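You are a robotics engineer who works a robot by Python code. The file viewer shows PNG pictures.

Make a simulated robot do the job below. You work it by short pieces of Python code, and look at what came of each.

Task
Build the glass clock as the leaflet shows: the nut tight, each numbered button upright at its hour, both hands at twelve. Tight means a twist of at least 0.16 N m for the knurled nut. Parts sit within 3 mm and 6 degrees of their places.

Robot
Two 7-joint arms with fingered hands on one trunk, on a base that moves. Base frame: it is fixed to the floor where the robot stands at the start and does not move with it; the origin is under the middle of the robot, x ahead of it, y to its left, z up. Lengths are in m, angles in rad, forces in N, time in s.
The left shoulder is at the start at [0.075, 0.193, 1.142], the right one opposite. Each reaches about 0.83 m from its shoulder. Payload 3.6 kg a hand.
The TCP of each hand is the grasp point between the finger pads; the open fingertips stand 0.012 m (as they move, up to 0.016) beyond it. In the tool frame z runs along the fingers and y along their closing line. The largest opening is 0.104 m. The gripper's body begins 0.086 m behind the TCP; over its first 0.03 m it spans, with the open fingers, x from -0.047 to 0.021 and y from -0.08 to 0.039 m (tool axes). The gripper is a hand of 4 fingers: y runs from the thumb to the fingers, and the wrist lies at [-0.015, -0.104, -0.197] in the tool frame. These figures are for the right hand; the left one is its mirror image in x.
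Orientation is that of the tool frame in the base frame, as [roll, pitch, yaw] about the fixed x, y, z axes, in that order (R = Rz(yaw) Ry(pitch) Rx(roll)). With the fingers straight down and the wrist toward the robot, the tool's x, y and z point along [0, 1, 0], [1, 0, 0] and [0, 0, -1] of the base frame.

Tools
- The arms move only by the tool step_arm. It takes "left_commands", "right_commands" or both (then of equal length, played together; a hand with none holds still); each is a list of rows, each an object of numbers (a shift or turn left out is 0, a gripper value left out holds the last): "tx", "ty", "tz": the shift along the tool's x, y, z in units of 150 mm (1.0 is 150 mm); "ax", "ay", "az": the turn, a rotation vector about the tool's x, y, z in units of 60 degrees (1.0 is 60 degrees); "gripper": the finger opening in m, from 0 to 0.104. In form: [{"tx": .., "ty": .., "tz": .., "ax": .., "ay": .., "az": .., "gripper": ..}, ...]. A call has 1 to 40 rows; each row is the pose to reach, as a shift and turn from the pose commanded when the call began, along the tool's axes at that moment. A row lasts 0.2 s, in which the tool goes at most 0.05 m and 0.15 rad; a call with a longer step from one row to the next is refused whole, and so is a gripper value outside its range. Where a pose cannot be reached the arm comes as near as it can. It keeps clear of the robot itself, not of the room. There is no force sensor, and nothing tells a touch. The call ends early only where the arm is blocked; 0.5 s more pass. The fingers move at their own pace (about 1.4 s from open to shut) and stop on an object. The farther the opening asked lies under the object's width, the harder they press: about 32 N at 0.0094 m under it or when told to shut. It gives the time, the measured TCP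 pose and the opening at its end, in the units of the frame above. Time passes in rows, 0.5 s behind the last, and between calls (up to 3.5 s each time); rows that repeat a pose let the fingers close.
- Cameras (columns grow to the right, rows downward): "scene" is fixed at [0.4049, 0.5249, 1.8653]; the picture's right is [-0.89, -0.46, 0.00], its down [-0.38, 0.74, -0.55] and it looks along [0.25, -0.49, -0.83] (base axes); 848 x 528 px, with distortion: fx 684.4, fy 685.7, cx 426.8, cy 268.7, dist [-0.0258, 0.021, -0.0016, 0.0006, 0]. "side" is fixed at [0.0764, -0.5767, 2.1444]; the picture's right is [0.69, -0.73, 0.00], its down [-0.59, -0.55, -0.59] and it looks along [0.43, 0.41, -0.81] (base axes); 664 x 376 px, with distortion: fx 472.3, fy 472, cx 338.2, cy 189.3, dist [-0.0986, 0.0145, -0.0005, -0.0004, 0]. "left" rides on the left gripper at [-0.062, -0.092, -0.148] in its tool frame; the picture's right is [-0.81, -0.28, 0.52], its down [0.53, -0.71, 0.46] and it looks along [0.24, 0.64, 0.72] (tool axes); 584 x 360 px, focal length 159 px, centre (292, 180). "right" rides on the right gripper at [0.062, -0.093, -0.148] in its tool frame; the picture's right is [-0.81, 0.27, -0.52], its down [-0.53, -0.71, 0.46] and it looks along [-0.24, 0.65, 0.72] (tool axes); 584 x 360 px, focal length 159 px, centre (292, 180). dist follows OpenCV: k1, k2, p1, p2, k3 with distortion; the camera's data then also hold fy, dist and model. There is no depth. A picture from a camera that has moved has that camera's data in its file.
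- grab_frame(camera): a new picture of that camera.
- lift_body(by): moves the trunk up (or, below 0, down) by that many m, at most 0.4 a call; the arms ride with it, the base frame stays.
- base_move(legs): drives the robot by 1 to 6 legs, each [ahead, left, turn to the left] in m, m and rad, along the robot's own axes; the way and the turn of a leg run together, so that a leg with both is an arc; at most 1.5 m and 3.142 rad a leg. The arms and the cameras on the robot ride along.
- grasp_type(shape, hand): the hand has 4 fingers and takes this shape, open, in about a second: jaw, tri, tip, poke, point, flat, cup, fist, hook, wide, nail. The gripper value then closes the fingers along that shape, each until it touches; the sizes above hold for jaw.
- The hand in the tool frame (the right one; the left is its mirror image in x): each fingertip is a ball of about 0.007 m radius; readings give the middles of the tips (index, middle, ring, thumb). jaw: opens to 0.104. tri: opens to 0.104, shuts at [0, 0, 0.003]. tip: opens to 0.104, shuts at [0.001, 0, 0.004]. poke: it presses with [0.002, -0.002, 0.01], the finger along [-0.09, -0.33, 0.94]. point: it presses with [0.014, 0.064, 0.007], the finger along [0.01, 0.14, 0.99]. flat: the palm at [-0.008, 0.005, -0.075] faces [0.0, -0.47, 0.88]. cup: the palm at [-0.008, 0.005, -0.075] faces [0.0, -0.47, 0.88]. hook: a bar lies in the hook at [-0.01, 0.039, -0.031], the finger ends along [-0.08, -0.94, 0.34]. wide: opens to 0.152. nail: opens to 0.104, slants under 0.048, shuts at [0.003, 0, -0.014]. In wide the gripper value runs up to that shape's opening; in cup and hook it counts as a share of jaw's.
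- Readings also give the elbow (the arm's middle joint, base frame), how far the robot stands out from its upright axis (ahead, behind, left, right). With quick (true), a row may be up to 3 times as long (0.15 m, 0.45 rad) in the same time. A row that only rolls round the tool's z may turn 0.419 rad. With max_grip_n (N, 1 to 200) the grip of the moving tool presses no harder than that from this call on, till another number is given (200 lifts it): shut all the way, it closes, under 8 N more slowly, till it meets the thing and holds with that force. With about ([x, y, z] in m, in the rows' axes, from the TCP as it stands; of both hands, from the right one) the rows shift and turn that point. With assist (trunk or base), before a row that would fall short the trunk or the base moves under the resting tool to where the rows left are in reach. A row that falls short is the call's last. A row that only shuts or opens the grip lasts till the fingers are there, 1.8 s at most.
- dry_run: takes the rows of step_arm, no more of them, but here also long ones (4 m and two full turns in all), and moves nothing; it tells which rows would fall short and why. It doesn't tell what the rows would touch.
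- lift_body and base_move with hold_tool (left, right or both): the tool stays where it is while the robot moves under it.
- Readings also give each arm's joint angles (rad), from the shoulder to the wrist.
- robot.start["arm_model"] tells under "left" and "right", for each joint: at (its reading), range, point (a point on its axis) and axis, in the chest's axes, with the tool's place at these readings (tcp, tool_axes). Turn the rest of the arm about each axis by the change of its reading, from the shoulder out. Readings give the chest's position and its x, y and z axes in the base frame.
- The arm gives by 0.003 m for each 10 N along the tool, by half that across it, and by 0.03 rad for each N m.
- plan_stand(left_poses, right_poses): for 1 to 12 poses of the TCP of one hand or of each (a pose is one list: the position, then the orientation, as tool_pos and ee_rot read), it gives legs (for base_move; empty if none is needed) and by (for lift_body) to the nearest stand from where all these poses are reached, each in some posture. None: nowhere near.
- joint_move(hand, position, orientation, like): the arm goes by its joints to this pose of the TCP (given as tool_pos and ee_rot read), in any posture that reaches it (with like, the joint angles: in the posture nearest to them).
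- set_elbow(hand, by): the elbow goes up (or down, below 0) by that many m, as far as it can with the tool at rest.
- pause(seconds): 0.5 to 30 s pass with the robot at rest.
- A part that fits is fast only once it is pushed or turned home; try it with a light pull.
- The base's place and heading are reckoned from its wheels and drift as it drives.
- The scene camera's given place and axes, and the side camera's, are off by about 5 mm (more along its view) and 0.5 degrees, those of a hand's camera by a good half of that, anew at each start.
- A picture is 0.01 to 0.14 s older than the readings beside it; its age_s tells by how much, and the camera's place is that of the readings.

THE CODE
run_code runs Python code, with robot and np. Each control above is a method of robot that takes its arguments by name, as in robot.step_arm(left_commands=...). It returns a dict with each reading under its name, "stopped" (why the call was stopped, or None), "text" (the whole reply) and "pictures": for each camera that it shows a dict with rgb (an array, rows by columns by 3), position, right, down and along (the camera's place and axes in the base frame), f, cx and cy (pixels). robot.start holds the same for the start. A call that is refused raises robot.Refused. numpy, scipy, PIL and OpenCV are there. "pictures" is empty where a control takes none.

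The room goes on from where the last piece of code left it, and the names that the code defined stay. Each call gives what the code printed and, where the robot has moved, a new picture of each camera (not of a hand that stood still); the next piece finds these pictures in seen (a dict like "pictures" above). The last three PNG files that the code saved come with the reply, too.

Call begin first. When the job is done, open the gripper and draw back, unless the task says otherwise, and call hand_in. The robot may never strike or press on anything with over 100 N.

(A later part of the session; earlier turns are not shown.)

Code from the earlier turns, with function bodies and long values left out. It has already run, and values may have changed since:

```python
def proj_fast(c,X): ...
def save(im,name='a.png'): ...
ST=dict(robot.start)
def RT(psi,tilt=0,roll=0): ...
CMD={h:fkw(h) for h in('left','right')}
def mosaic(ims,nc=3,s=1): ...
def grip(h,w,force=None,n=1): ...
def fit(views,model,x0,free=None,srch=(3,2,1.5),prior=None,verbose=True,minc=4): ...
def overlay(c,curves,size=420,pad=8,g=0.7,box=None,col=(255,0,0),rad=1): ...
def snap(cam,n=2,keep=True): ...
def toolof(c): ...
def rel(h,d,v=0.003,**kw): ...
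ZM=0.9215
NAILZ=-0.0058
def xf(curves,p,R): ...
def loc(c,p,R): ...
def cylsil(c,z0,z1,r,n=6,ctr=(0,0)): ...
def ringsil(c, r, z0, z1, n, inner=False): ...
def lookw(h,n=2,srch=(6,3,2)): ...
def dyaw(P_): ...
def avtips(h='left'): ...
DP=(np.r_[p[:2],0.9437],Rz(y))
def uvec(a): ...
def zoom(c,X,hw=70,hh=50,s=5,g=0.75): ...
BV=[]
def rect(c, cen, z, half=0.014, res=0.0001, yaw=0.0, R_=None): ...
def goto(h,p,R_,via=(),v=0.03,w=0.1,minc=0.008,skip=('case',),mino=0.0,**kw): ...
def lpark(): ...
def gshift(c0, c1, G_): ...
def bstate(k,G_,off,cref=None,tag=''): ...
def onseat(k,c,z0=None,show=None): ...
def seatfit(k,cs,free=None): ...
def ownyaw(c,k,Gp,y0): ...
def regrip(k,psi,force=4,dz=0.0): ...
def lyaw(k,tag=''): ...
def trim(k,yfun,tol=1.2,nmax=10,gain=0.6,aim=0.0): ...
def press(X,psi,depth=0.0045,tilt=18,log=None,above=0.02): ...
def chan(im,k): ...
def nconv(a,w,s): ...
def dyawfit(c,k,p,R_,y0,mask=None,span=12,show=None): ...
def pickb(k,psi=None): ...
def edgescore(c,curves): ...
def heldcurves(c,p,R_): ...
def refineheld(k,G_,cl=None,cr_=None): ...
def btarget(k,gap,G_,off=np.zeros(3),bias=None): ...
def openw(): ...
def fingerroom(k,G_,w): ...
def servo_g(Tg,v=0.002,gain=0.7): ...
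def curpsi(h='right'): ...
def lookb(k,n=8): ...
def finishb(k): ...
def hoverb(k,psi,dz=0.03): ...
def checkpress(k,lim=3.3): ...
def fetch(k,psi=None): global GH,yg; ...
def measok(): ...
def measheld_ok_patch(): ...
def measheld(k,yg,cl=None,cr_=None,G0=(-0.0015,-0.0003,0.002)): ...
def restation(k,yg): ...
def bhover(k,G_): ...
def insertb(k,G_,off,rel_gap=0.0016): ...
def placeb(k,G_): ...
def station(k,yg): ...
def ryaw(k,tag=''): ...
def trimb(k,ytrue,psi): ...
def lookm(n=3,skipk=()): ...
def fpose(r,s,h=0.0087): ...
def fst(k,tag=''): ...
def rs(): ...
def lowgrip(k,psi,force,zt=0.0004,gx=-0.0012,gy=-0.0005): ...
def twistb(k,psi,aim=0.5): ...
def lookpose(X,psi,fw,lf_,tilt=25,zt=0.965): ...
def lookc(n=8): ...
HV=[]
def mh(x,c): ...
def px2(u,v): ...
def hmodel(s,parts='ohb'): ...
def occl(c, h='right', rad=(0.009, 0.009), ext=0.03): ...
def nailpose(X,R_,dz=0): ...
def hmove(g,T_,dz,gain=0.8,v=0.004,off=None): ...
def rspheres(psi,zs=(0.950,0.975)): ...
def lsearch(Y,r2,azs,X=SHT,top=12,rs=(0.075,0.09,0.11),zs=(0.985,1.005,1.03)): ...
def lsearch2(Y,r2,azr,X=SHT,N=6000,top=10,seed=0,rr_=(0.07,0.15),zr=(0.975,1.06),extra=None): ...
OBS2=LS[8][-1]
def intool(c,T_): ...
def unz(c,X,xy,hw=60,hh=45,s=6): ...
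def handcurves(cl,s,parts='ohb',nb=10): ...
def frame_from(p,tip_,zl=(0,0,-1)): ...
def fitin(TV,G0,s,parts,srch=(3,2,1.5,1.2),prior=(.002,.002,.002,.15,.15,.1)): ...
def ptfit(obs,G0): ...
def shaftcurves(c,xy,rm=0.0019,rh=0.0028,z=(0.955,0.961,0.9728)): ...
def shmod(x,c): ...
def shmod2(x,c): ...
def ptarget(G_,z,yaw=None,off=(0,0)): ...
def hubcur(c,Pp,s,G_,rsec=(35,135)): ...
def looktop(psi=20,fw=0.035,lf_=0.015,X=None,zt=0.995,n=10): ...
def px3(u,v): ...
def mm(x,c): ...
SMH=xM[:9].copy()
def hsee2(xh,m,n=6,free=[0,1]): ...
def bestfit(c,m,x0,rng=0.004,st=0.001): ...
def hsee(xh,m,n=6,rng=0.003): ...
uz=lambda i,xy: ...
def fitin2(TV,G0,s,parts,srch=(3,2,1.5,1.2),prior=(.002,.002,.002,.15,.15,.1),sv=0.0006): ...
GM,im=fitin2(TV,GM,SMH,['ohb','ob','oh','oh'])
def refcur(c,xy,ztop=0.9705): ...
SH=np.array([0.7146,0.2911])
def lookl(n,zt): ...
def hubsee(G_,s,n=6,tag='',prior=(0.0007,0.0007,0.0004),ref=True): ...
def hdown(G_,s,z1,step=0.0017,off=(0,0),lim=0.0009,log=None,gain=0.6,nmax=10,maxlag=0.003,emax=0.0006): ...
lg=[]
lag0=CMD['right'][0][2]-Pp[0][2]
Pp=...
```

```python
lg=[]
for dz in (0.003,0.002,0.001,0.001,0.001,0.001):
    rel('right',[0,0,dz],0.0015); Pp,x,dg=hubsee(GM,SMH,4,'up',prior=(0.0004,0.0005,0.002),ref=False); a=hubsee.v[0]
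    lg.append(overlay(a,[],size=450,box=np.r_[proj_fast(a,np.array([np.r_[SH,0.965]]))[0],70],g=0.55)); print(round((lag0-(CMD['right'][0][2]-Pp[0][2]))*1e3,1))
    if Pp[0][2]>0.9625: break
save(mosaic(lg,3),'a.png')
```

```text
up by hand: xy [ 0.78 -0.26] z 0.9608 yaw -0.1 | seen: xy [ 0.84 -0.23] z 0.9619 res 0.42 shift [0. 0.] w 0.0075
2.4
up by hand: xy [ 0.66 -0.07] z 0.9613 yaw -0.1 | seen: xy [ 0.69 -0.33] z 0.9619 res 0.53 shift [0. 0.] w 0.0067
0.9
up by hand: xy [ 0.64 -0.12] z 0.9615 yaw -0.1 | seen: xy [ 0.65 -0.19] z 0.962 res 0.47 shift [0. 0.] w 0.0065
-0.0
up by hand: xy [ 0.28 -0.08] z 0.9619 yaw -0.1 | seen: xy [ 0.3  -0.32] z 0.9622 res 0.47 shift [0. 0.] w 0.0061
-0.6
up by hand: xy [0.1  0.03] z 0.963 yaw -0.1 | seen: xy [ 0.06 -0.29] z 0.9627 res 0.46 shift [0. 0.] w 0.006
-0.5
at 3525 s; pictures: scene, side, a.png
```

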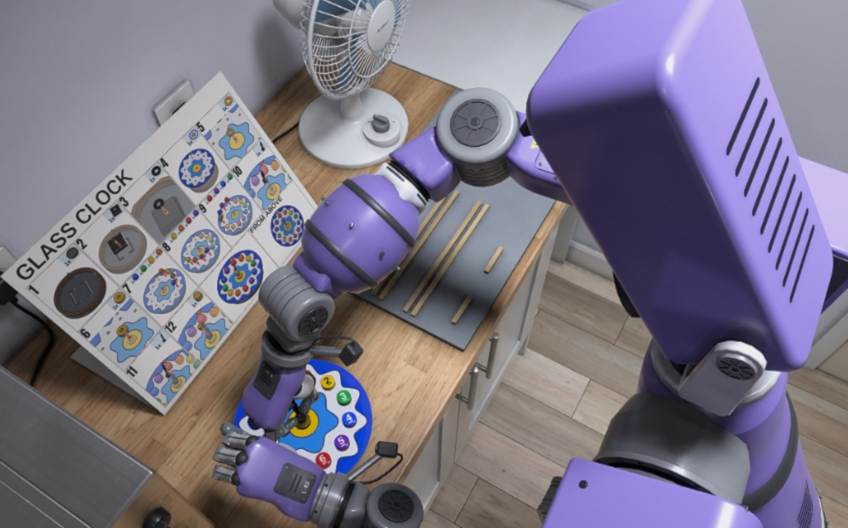

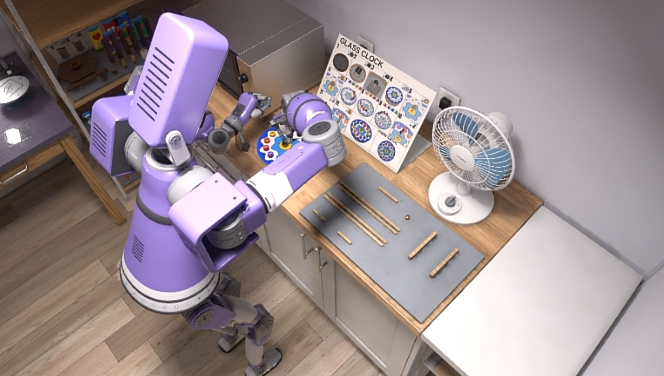

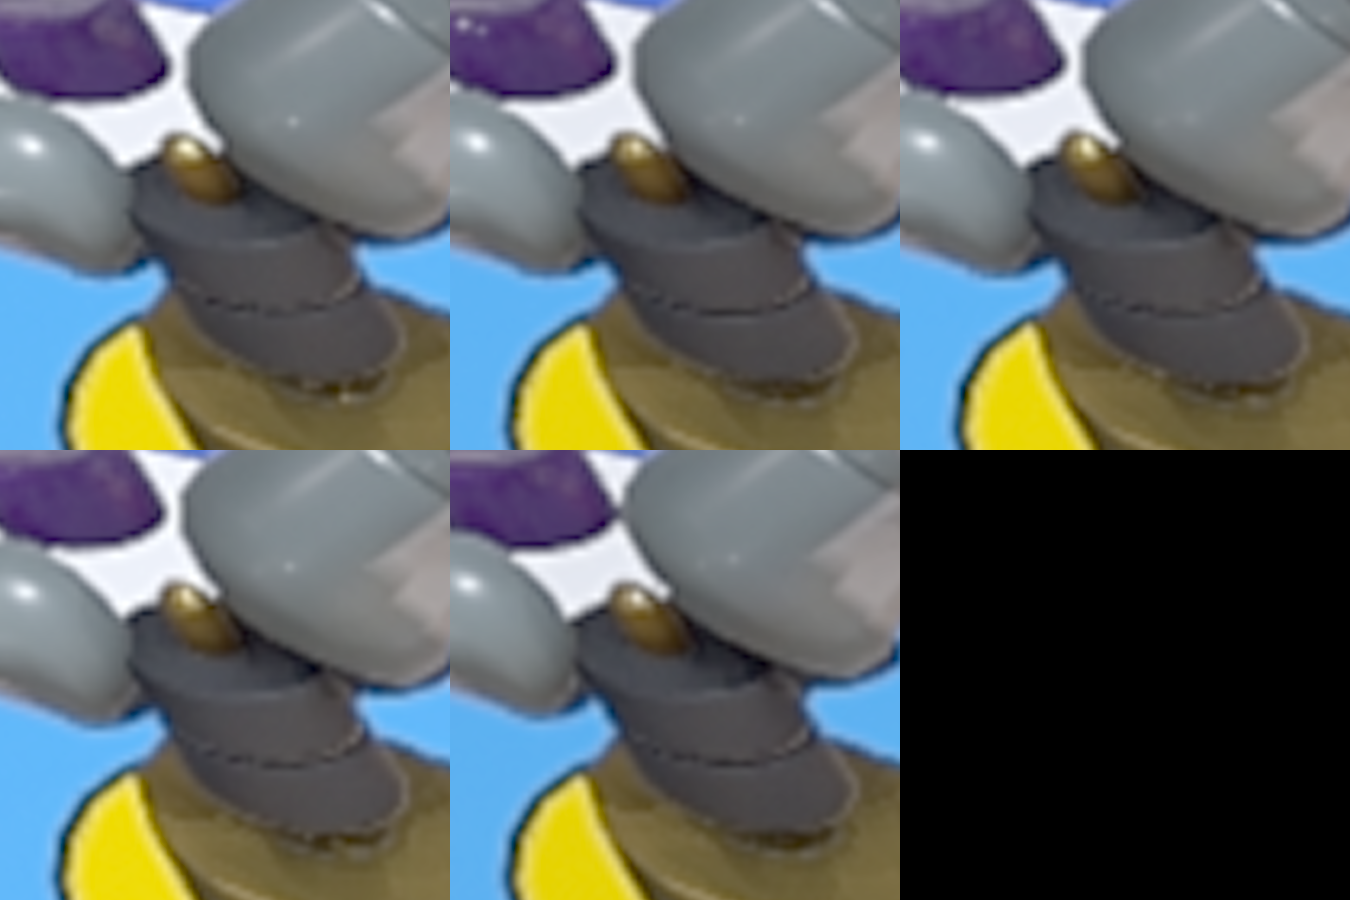

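```python
grip('right',0.026,n=6); rel('right',[0,0,0.012],0.004); rel('right',[0,0,0.025],0.01)
a,sh=lookl(12,0.960); save(overlay(a,[],size=800,box=np.r_[proj_fast(a,np.array([np.r_[SH,0.967]]))[0],80],g=0.55),'b.png'); A_MIN=a
lpark()
goto('right',np.r_[SH+[0.02,0],1.005],RT(30,0),v=0.02)
c=looktop(25,fw=0.05,lf_=0.02,zt=0.998)
mB=hmodel(SMH,'ob'); xm=fit([c],mB,np.r_[SH,0.962,dyaw(DP)*1e-3],srch=(4,3,2,1.2),prior=[0.001,0.001,0.0003,0.006]); print('yaw err',xm[3]*1e3-dyaw(DP))
save(np.hstack([overlay(c,mB(xm,c),size=700,pad=15),np.clip(rect(c,DP[0][:2]+0.03*uvec(dyaw(DP))[:2],0.963,0.07,0.0002,dyaw(DP)),0,255).astype(np.uint8)]),'a.png')
```

```text
fit [0.71482, 0.29064, 0.96208, -0.03152] sd(mm) [0.04 0.11 0.25 0.09] res 0.16 n 73
yaw err -0.3437392673468054
at 3537 s; pictures: scene, right, left, side, b.png, a.png
```

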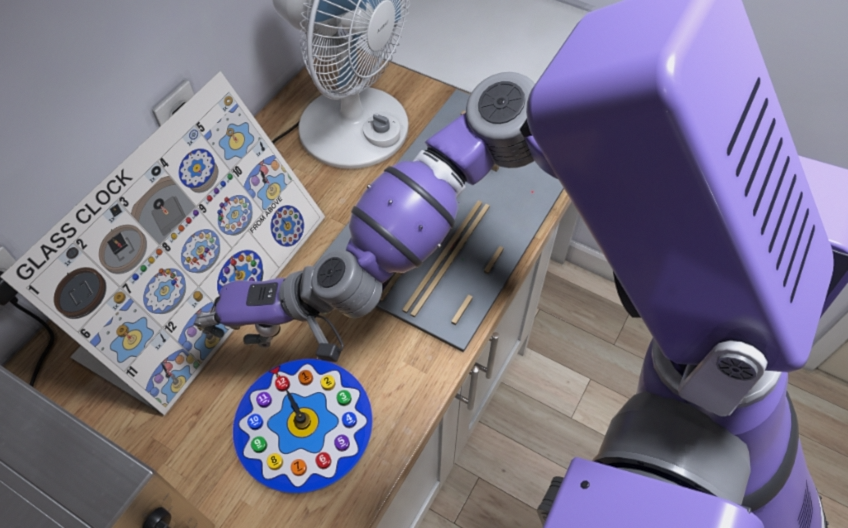

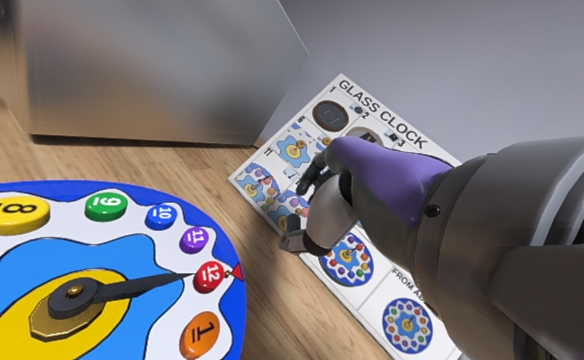

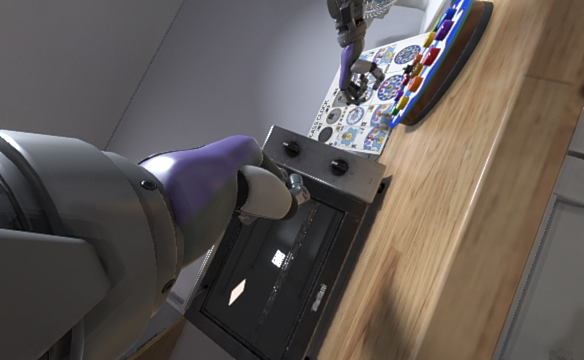

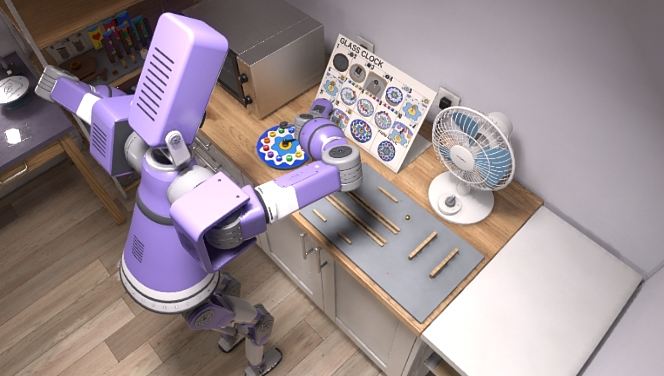

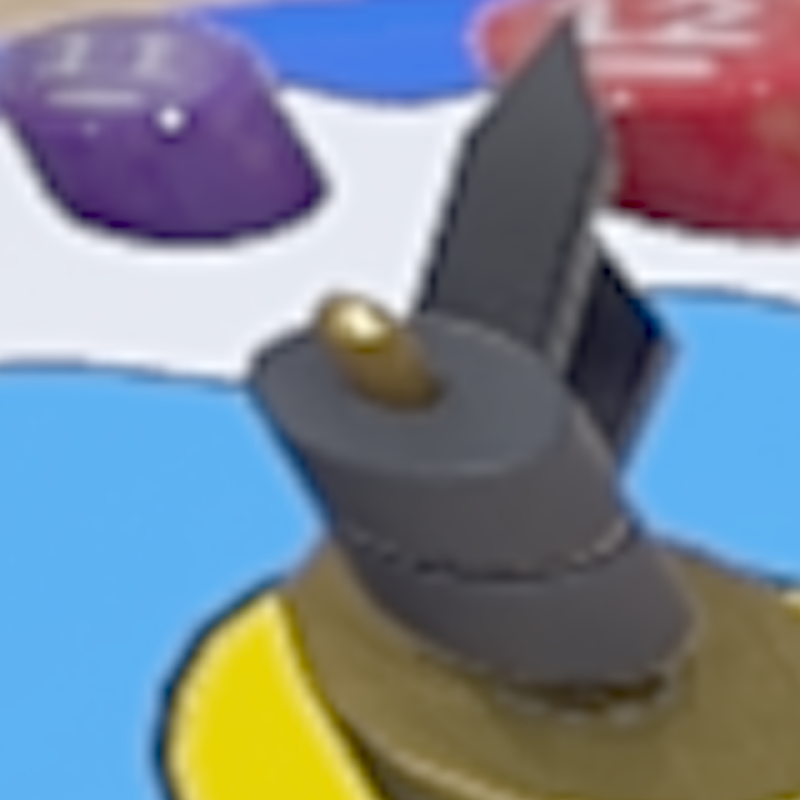

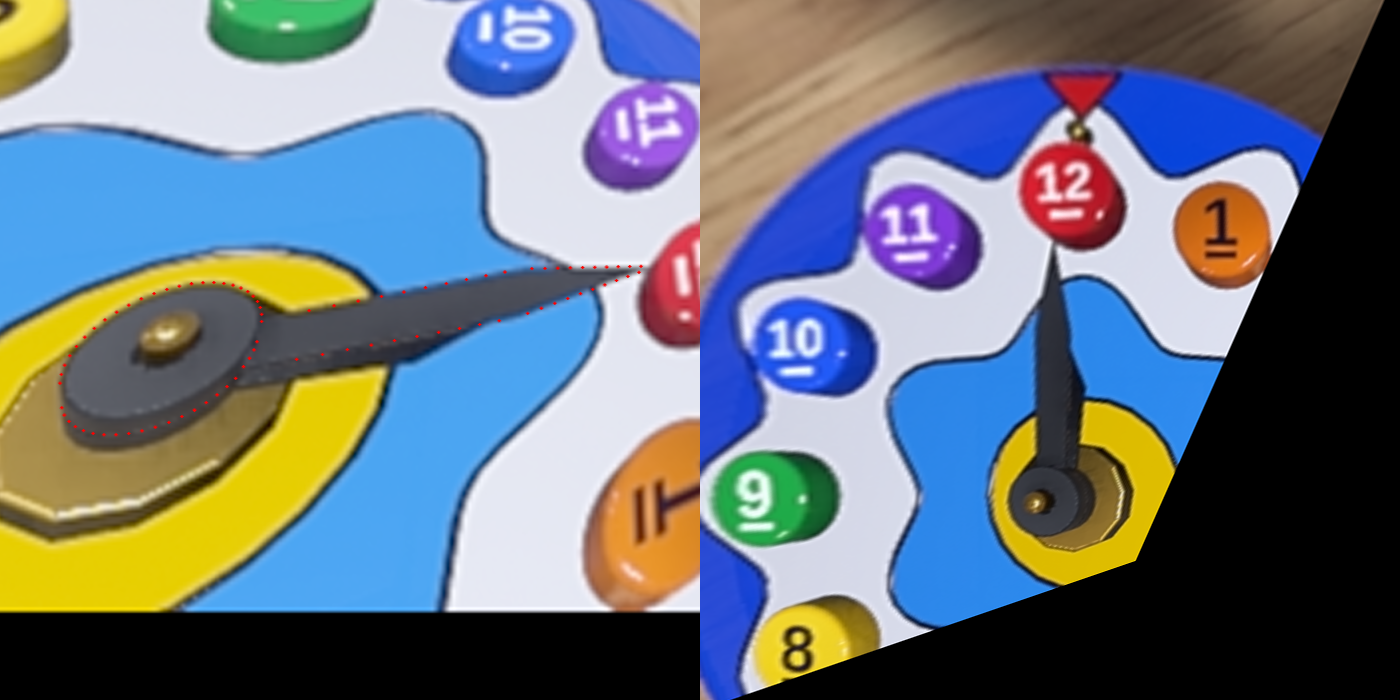

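```python
CP0=np.array([0.783,-0.189,ZM+0.004])
VW=[HV[0],HV[1],HV[2],HV[3],BV[4],BV[3]]
save(mosaic([overlay(c,[],size=450,box=np.r_[proj_fast(c,np.array([CP0]))[0],44],g=0.8) for c in VW],3),'a.png')
save(mosaic([np.clip(rect(c,CP0[:2],ZM,0.018,0.00008,0),0,255).astype(np.uint8) for c in VW],3),'b.png')
print([np.round(c['position']-CP0,3) for c in VW])
```

```text
[array([-0.028,  0.059,  0.142]), array([-0.054,  0.042,  0.141]), array([0.001, 0.068, 0.141]), array([-0.045,  0.075,  0.141]), array([-0.117, -0.006,  0.103]), array([-0.172, -0.007,  0.101])]
at 3537 s; pictures: a.png, b.png
```

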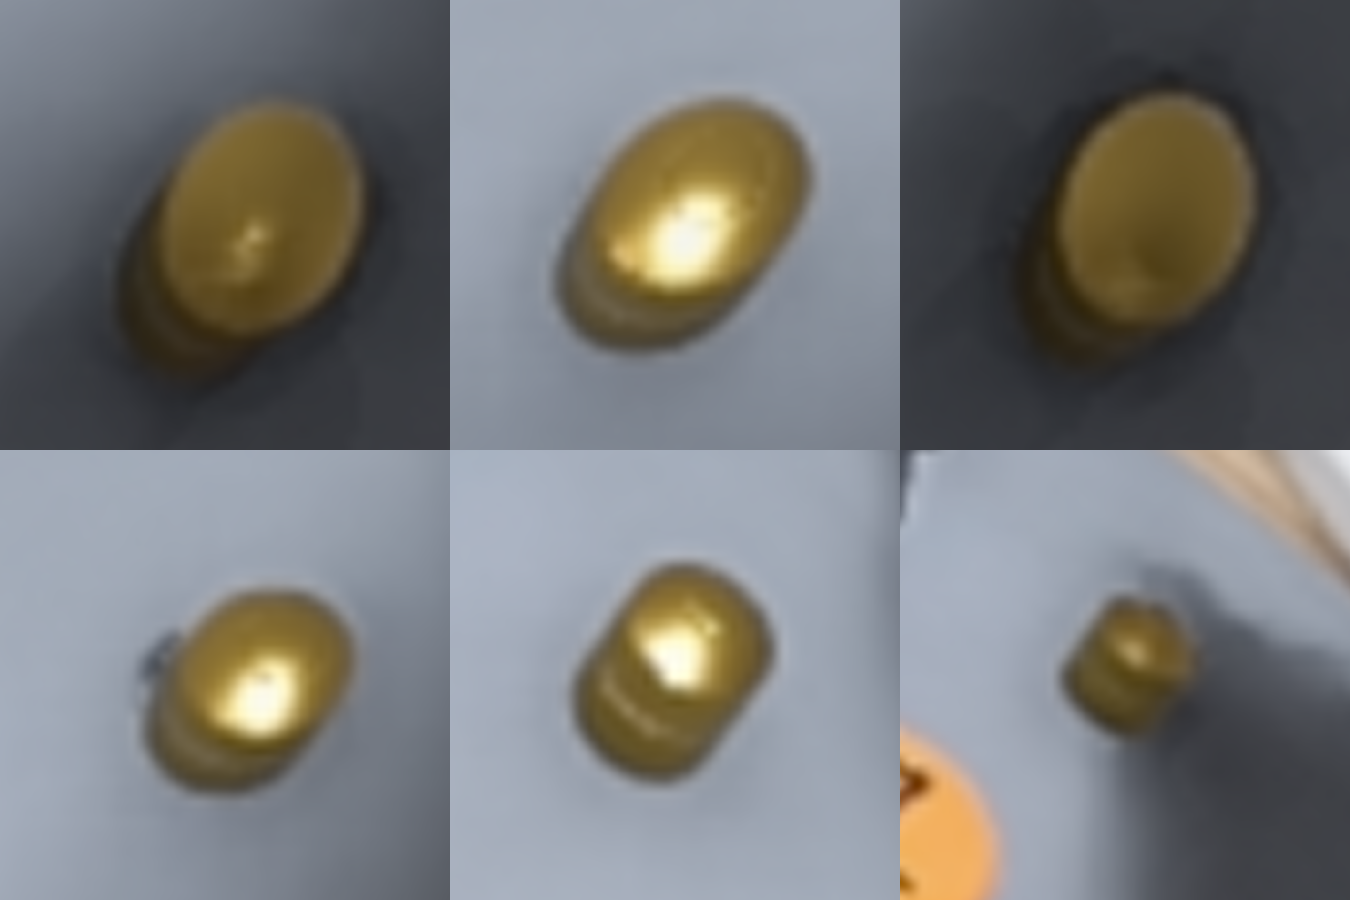

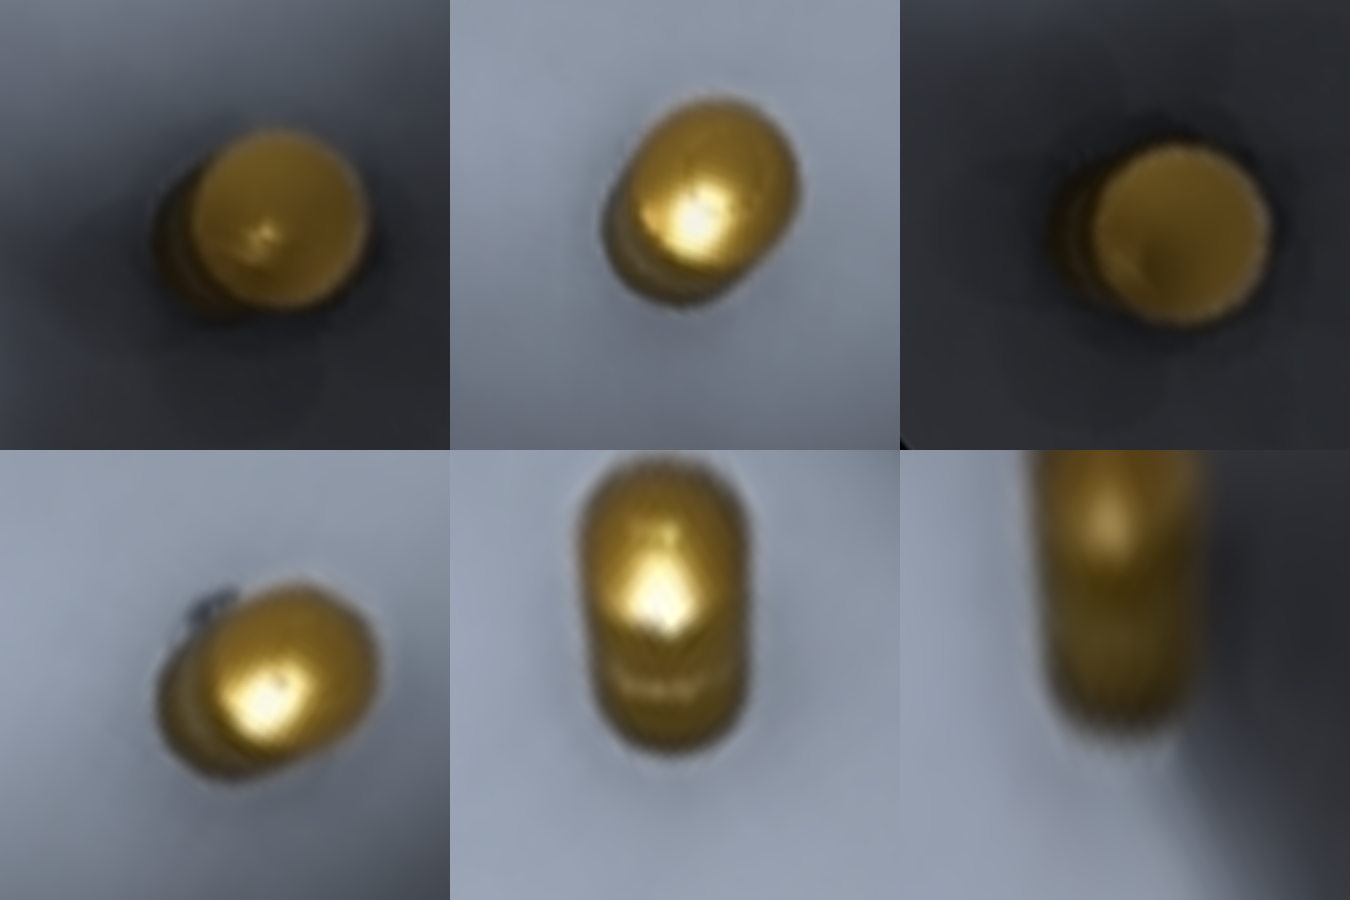

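```python
def capcurves(cl,r,h): return [ringsil(cl,r,0,h,48)]+cylsil(cl,0.001,h-0.001,r,4)
VW=[HV[1],HV[3],BV[4],BV[3]]
for i,c in enumerate(VW): c['idx']=i
def mc(x,c):
    p=np.array([x[2+2*c['idx']],x[3+2*c['idx']],ZM]); return xf(capcurves(loc(c,p,np.eye(3)),x[0],x[1]),p,np.eye(3))
x=fit(VW,mc,[0.0065,0.009]+[0.783,-0.189,0.7818,-0.1895,0.7835,-0.1885,0.784,-0.1885],srch=(3,2,1.5,1.2),prior=[0.001,0.003]+[0.003]*8)
save(np.hstack([overlay(c,mc(x,c),size=420) for c in VW]),'a.png'); RC_,HC_=x[:2]; CAPP=np.array([0.7825,-0.1893,ZM])
```

```text
fit [0.00632, 0.009, 0.7827, -0.18947, 0.78071, -0.18967, 0.78284, -0.18869, 0.7842, -0.18869] sd(mm) [0.03 0.11 0.05 0.04 0.06 0.07 0.09 0.05 0.15 0.1 ] res 0.07 n 224
at 3537 s; pictures: a.png
```

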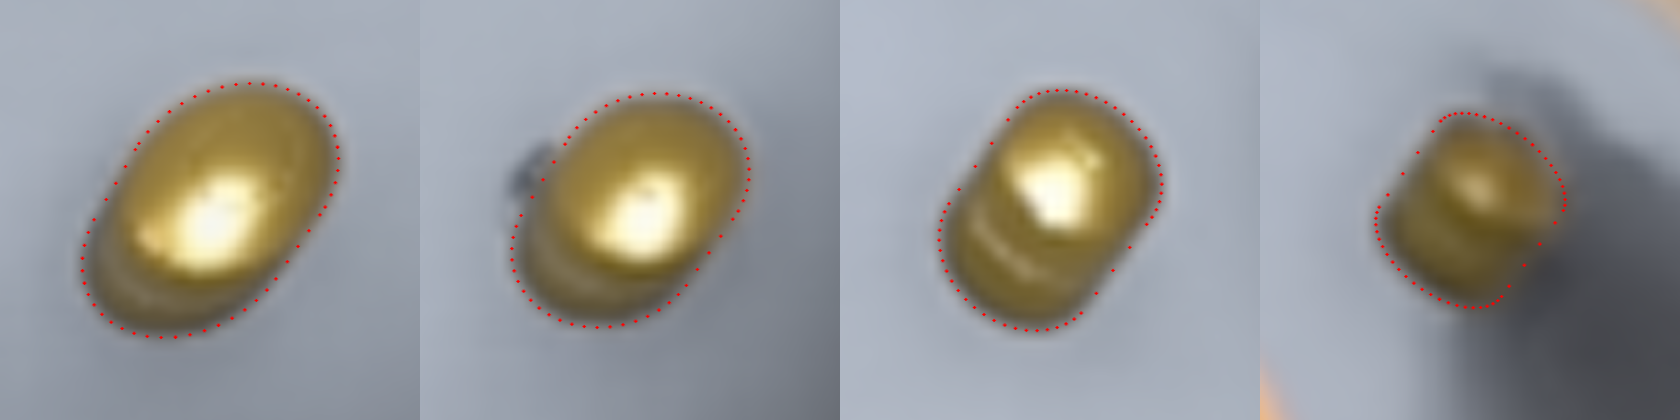

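```python
R_=RT(-40,0); OFFN=np.array([0.0027,-0.0005,NAILZ])
goto('right',np.array([0.80,0.2,1.015]),RT(20,0),v=0.025)
goto('right',*nailpose(CAPP,R_,0.07),via=[(np.array([0.77,0.0,1.01]),RT(-10,0))],v=0.03)
grip('right',0.023,force=5,n=4)
goto('right',*nailpose(CAPP,R_,0.024),v=0.01,skip=('case','mat'))
def mC(x,c): return xf(capcurves(loc(c,x[:3],np.eye(3)),RC_,HC_),x[:3],np.eye(3))
c,xc,g,T_=hsee(np.r_[CAPP,0],mC,8,0.004); im0=overlay(c,mC(xc,c),size=500,box=(295,210,60)); hmove(g,T_,0.013,1.0)
c,xc,g,T_=hsee(xc,mC,8,0.003)
save(np.hstack([im0,overlay(c,mC(xc,c),size=500,box=(295,210,60))]),'a.png'); print(ST['right_joint angles'])
```

```text
in tool [ 1.92 -3.36 19.58] [ 0.7811 -0.1892] res 0.1 38 z 0.9411
in tool [2.1  0.9  7.45] [ 0.7818 -0.1888] res 0.19 43 z 0.929
[1.866, 1.012, -2.129, 1.702, 0.77, -1.058, 1.777]
at 3545 s; pictures: scene, right, side, a.png
```

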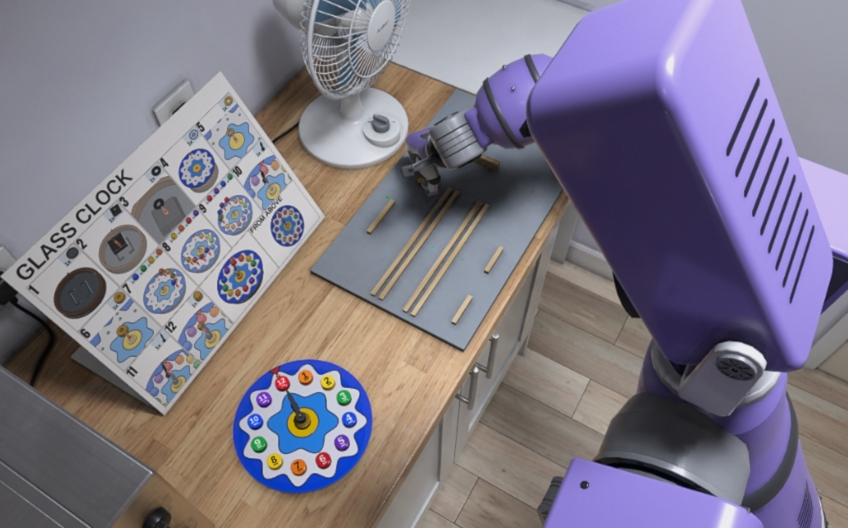

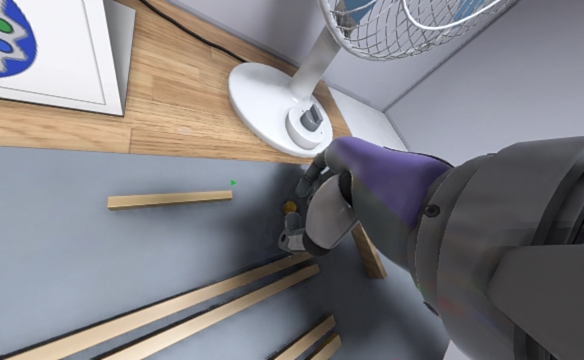

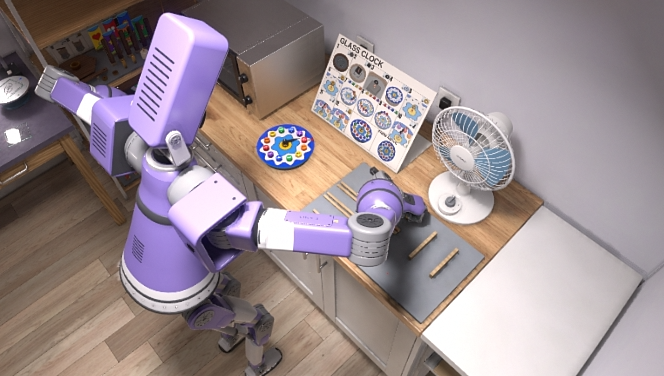

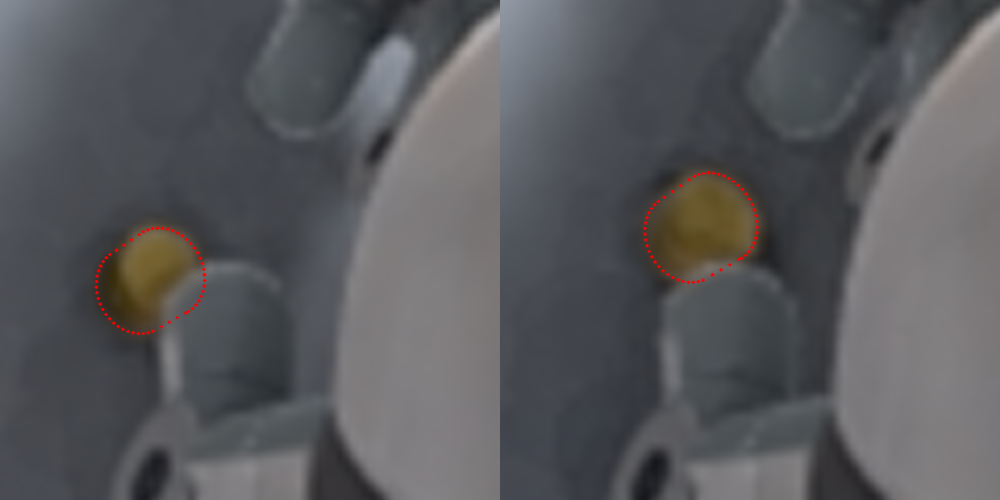

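```python
hmove(g,T_,0.006,0.7,0.003); c,xc,g,T_=hsee(xc,mC,6,0.002)
hmove(g,T_,0.002,0.6,0.0015); c,xc,g,T_=hsee(xc,mC,6,0.002)
hmove(g,T_,0.0006,0.6,0.001); c,xc,g,T_=hsee(xc,mC,6,0.002)
zs=[T_[0][2]]
for i in range(5):
    rel('right',[0,0,-0.001],0.001); c,xc,g,T_=hsee(xc,mC,4,0.001); zs.append(T_[0][2]); print(round(CMD['right'][0][2],4))
    if zs[-2]-zs[-1]<0.0004 and zs[-1]<0.9168: break
print(np.round(avtips('right')[[0,3]]*1e3,1).tolist())
save(np.hstack([overlay(c,mC(xc,c),size=500,box=(300,205,60)),overlay(c,[],size=500,box=(300,205,60))]),'a.png')
```

```text
in tool [3.2  0.16 0.23] [ 0.7812 -0.1884] res 0.22 48 z 0.9217
in tool [ 1.8  -0.23 -3.57] [ 0.7819 -0.1896] res 0.2 47 z 0.9179
in tool [ 1.85 -1.25 -5.03] [ 0.7805 -0.1898] res 0.12 45 z 0.9165
in tool [ 2.53 -1.33 -5.78] [ 0.7812 -0.1897] res 0.15 46 z 0.9157
0.9134
in tool [ 2.48 -0.14 -5.94] [ 0.7816 -0.1893] res 0.21 47 z 0.9156
0.9124
[[2.6, 19.6, -14.4], [2.0, -20.1, -15.4]]
at 3549 s; pictures: scene, right, side, a.png
```

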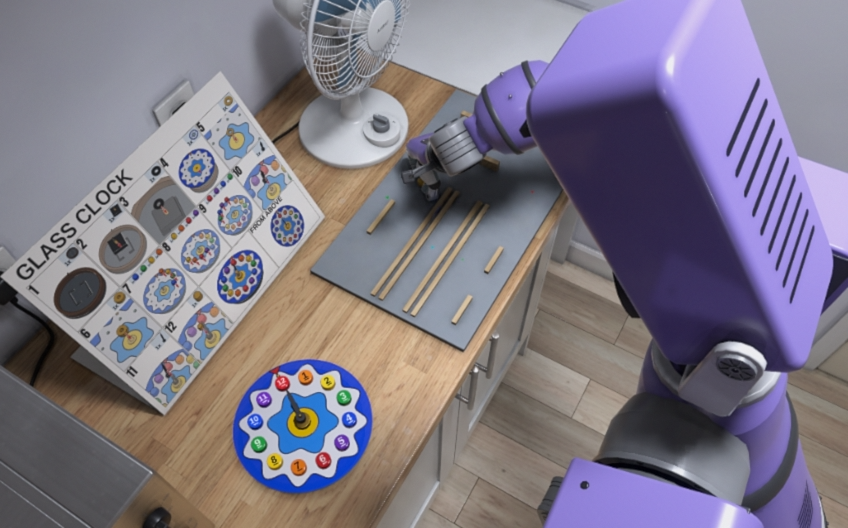

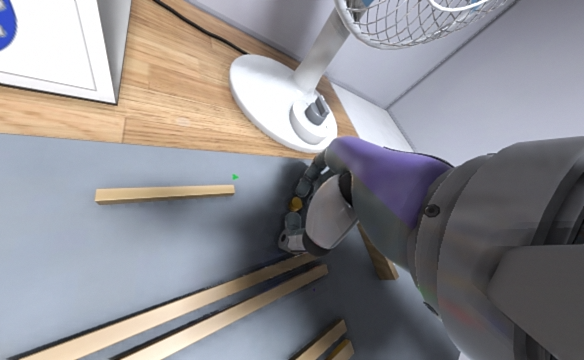

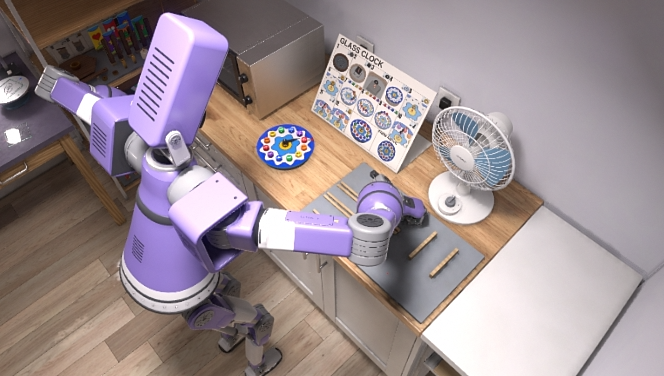

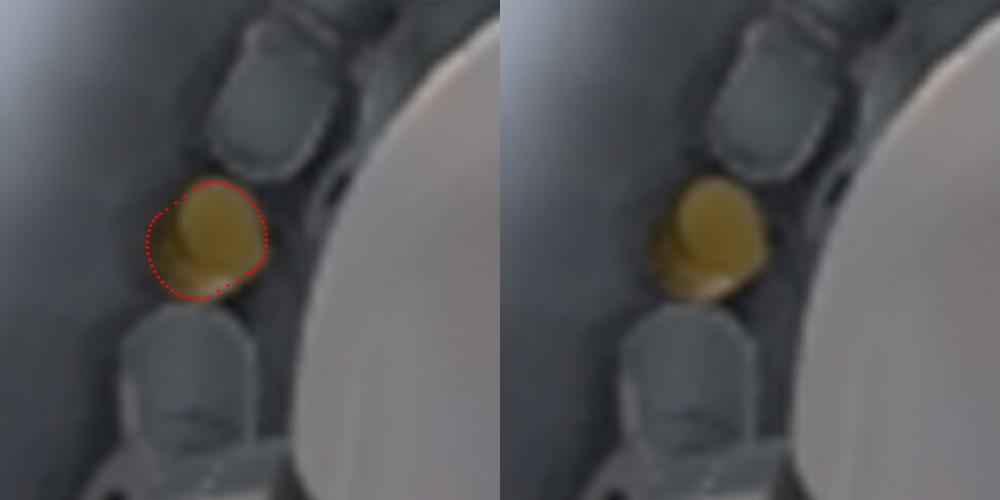

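```python
rel('right',[0,0,0.001],0.001)
c0=snap('right',4); grip('right',0.0,force=5,n=3); print(ST['right_grip_width'],np.round(avtips('right')[[0,3]]*1e3,1).tolist())
c1=snap('right',6); rel('right',[0,0,0.006],0.003); c2=snap('right',6); print(ST['right_grip_width'])
robot.pause(seconds=4); rel('right',[0,0,0.002],0.004); c3=snap('right',6); print(ST['right_grip_width'],np.round(avtips('right')[[0,3]]*1e3,1).tolist())
save(np.hstack([overlay(c_,[],size=420,box=(300,205,50),g=0.6) for c_ in (c0,c1,c2,c3)]),'a.png')
```

```text
0.0097 [[3.9, 10.8, -13.6], [3.5, -13.0, -15.1]]
0.0096
0.0096 [[3.9, 10.8, -13.6], [3.5, -13.0, -15.1]]
at 3556 s; pictures: scene, right, side, a.png
```

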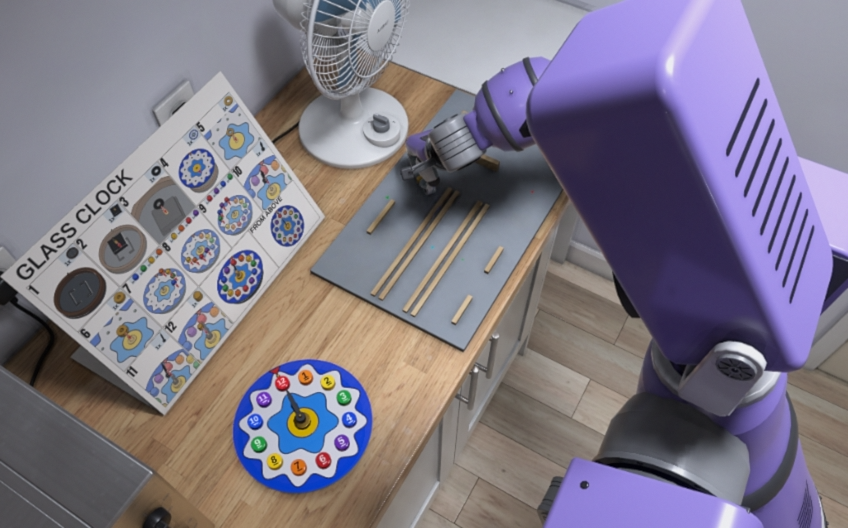

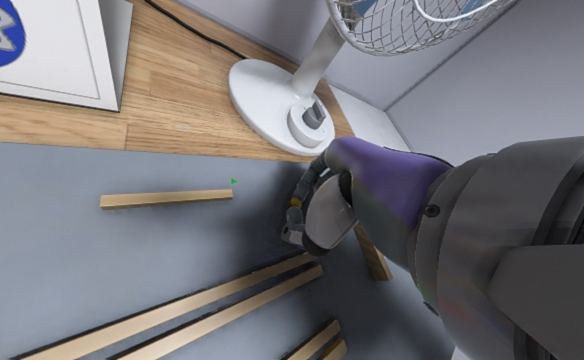

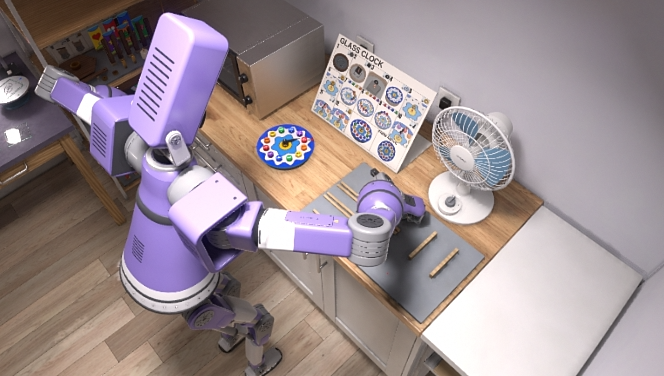

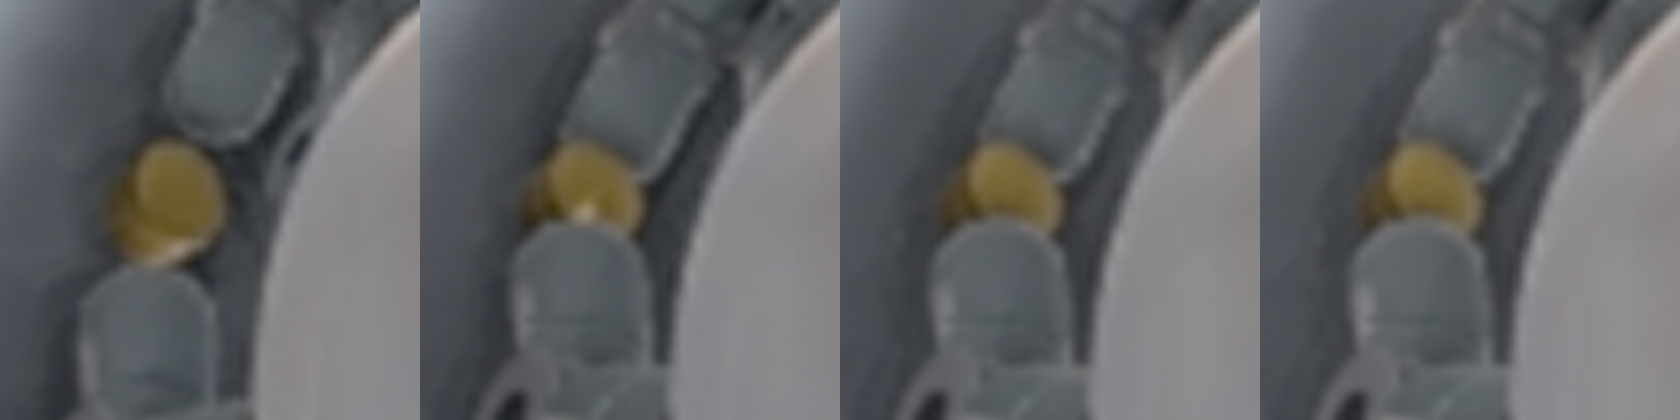

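```python
rel('right',[0,0,0.995-CMD['right'][0][2]],0.012)
goto('right',np.r_[SH,0.995]-RT(76,0)@np.array([0.003,-0.001,0]),RT(76,0),via=[(np.array([0.74,-0.03,0.998]),RT(-5,0)),(np.array([0.71,0.15,0.998]),RT(55,0))],v=0.018,w=0.07)
print(ST['right_grip_width'],ST['right_joint angles'])
goto('left',*OBS2,via=[(np.array([0.63,0.47,1.06]),OBS2[1])],skip=(),mino=0.01)
IV=[]; P0=CMD['right']
for dz,psi in ((0.11,76),(0.05,50),(0.0,98),(-0.010,76)):
    goto('right',P0[0]+[0,0,dz],RT(psi,0),v=0.012,w=0.06,mino=0.008)
    a=lookw('left',8); b=lookw('right',8); IV.append((a,toolof(b),b)); print(a['ok'],b['ok'],np.round(b['d']*1e3,1),ST['right_grip_width'])
TV=[intool(a,T_) for a,T_,b in IV]; X0=np.array([0.003,-0.001,-0.010])
save(mosaic([zoom(c_,X0,40,32,9) for c_ in TV],2),'a.png')
```

```text
0.0084 [1.908, 0.225, -1.958, 1.543, 1.71, -0.56, -0.077]
True True [ 0.5 -1.   0.1  1.7 -4.7  1.7] 0.0084
True True [-0.1 -0.6 -2.3  2.5 -5.  -1.2] 0.0084
True True [-1.1 -1.4 -0.2 -0.3 -3.9  0.4] 0.0083
True True [-1.3 -0.4 -1.1  1.1 -2.6  0.2] 0.0083
at 3578 s; pictures: scene, right, left, side, a.png
```

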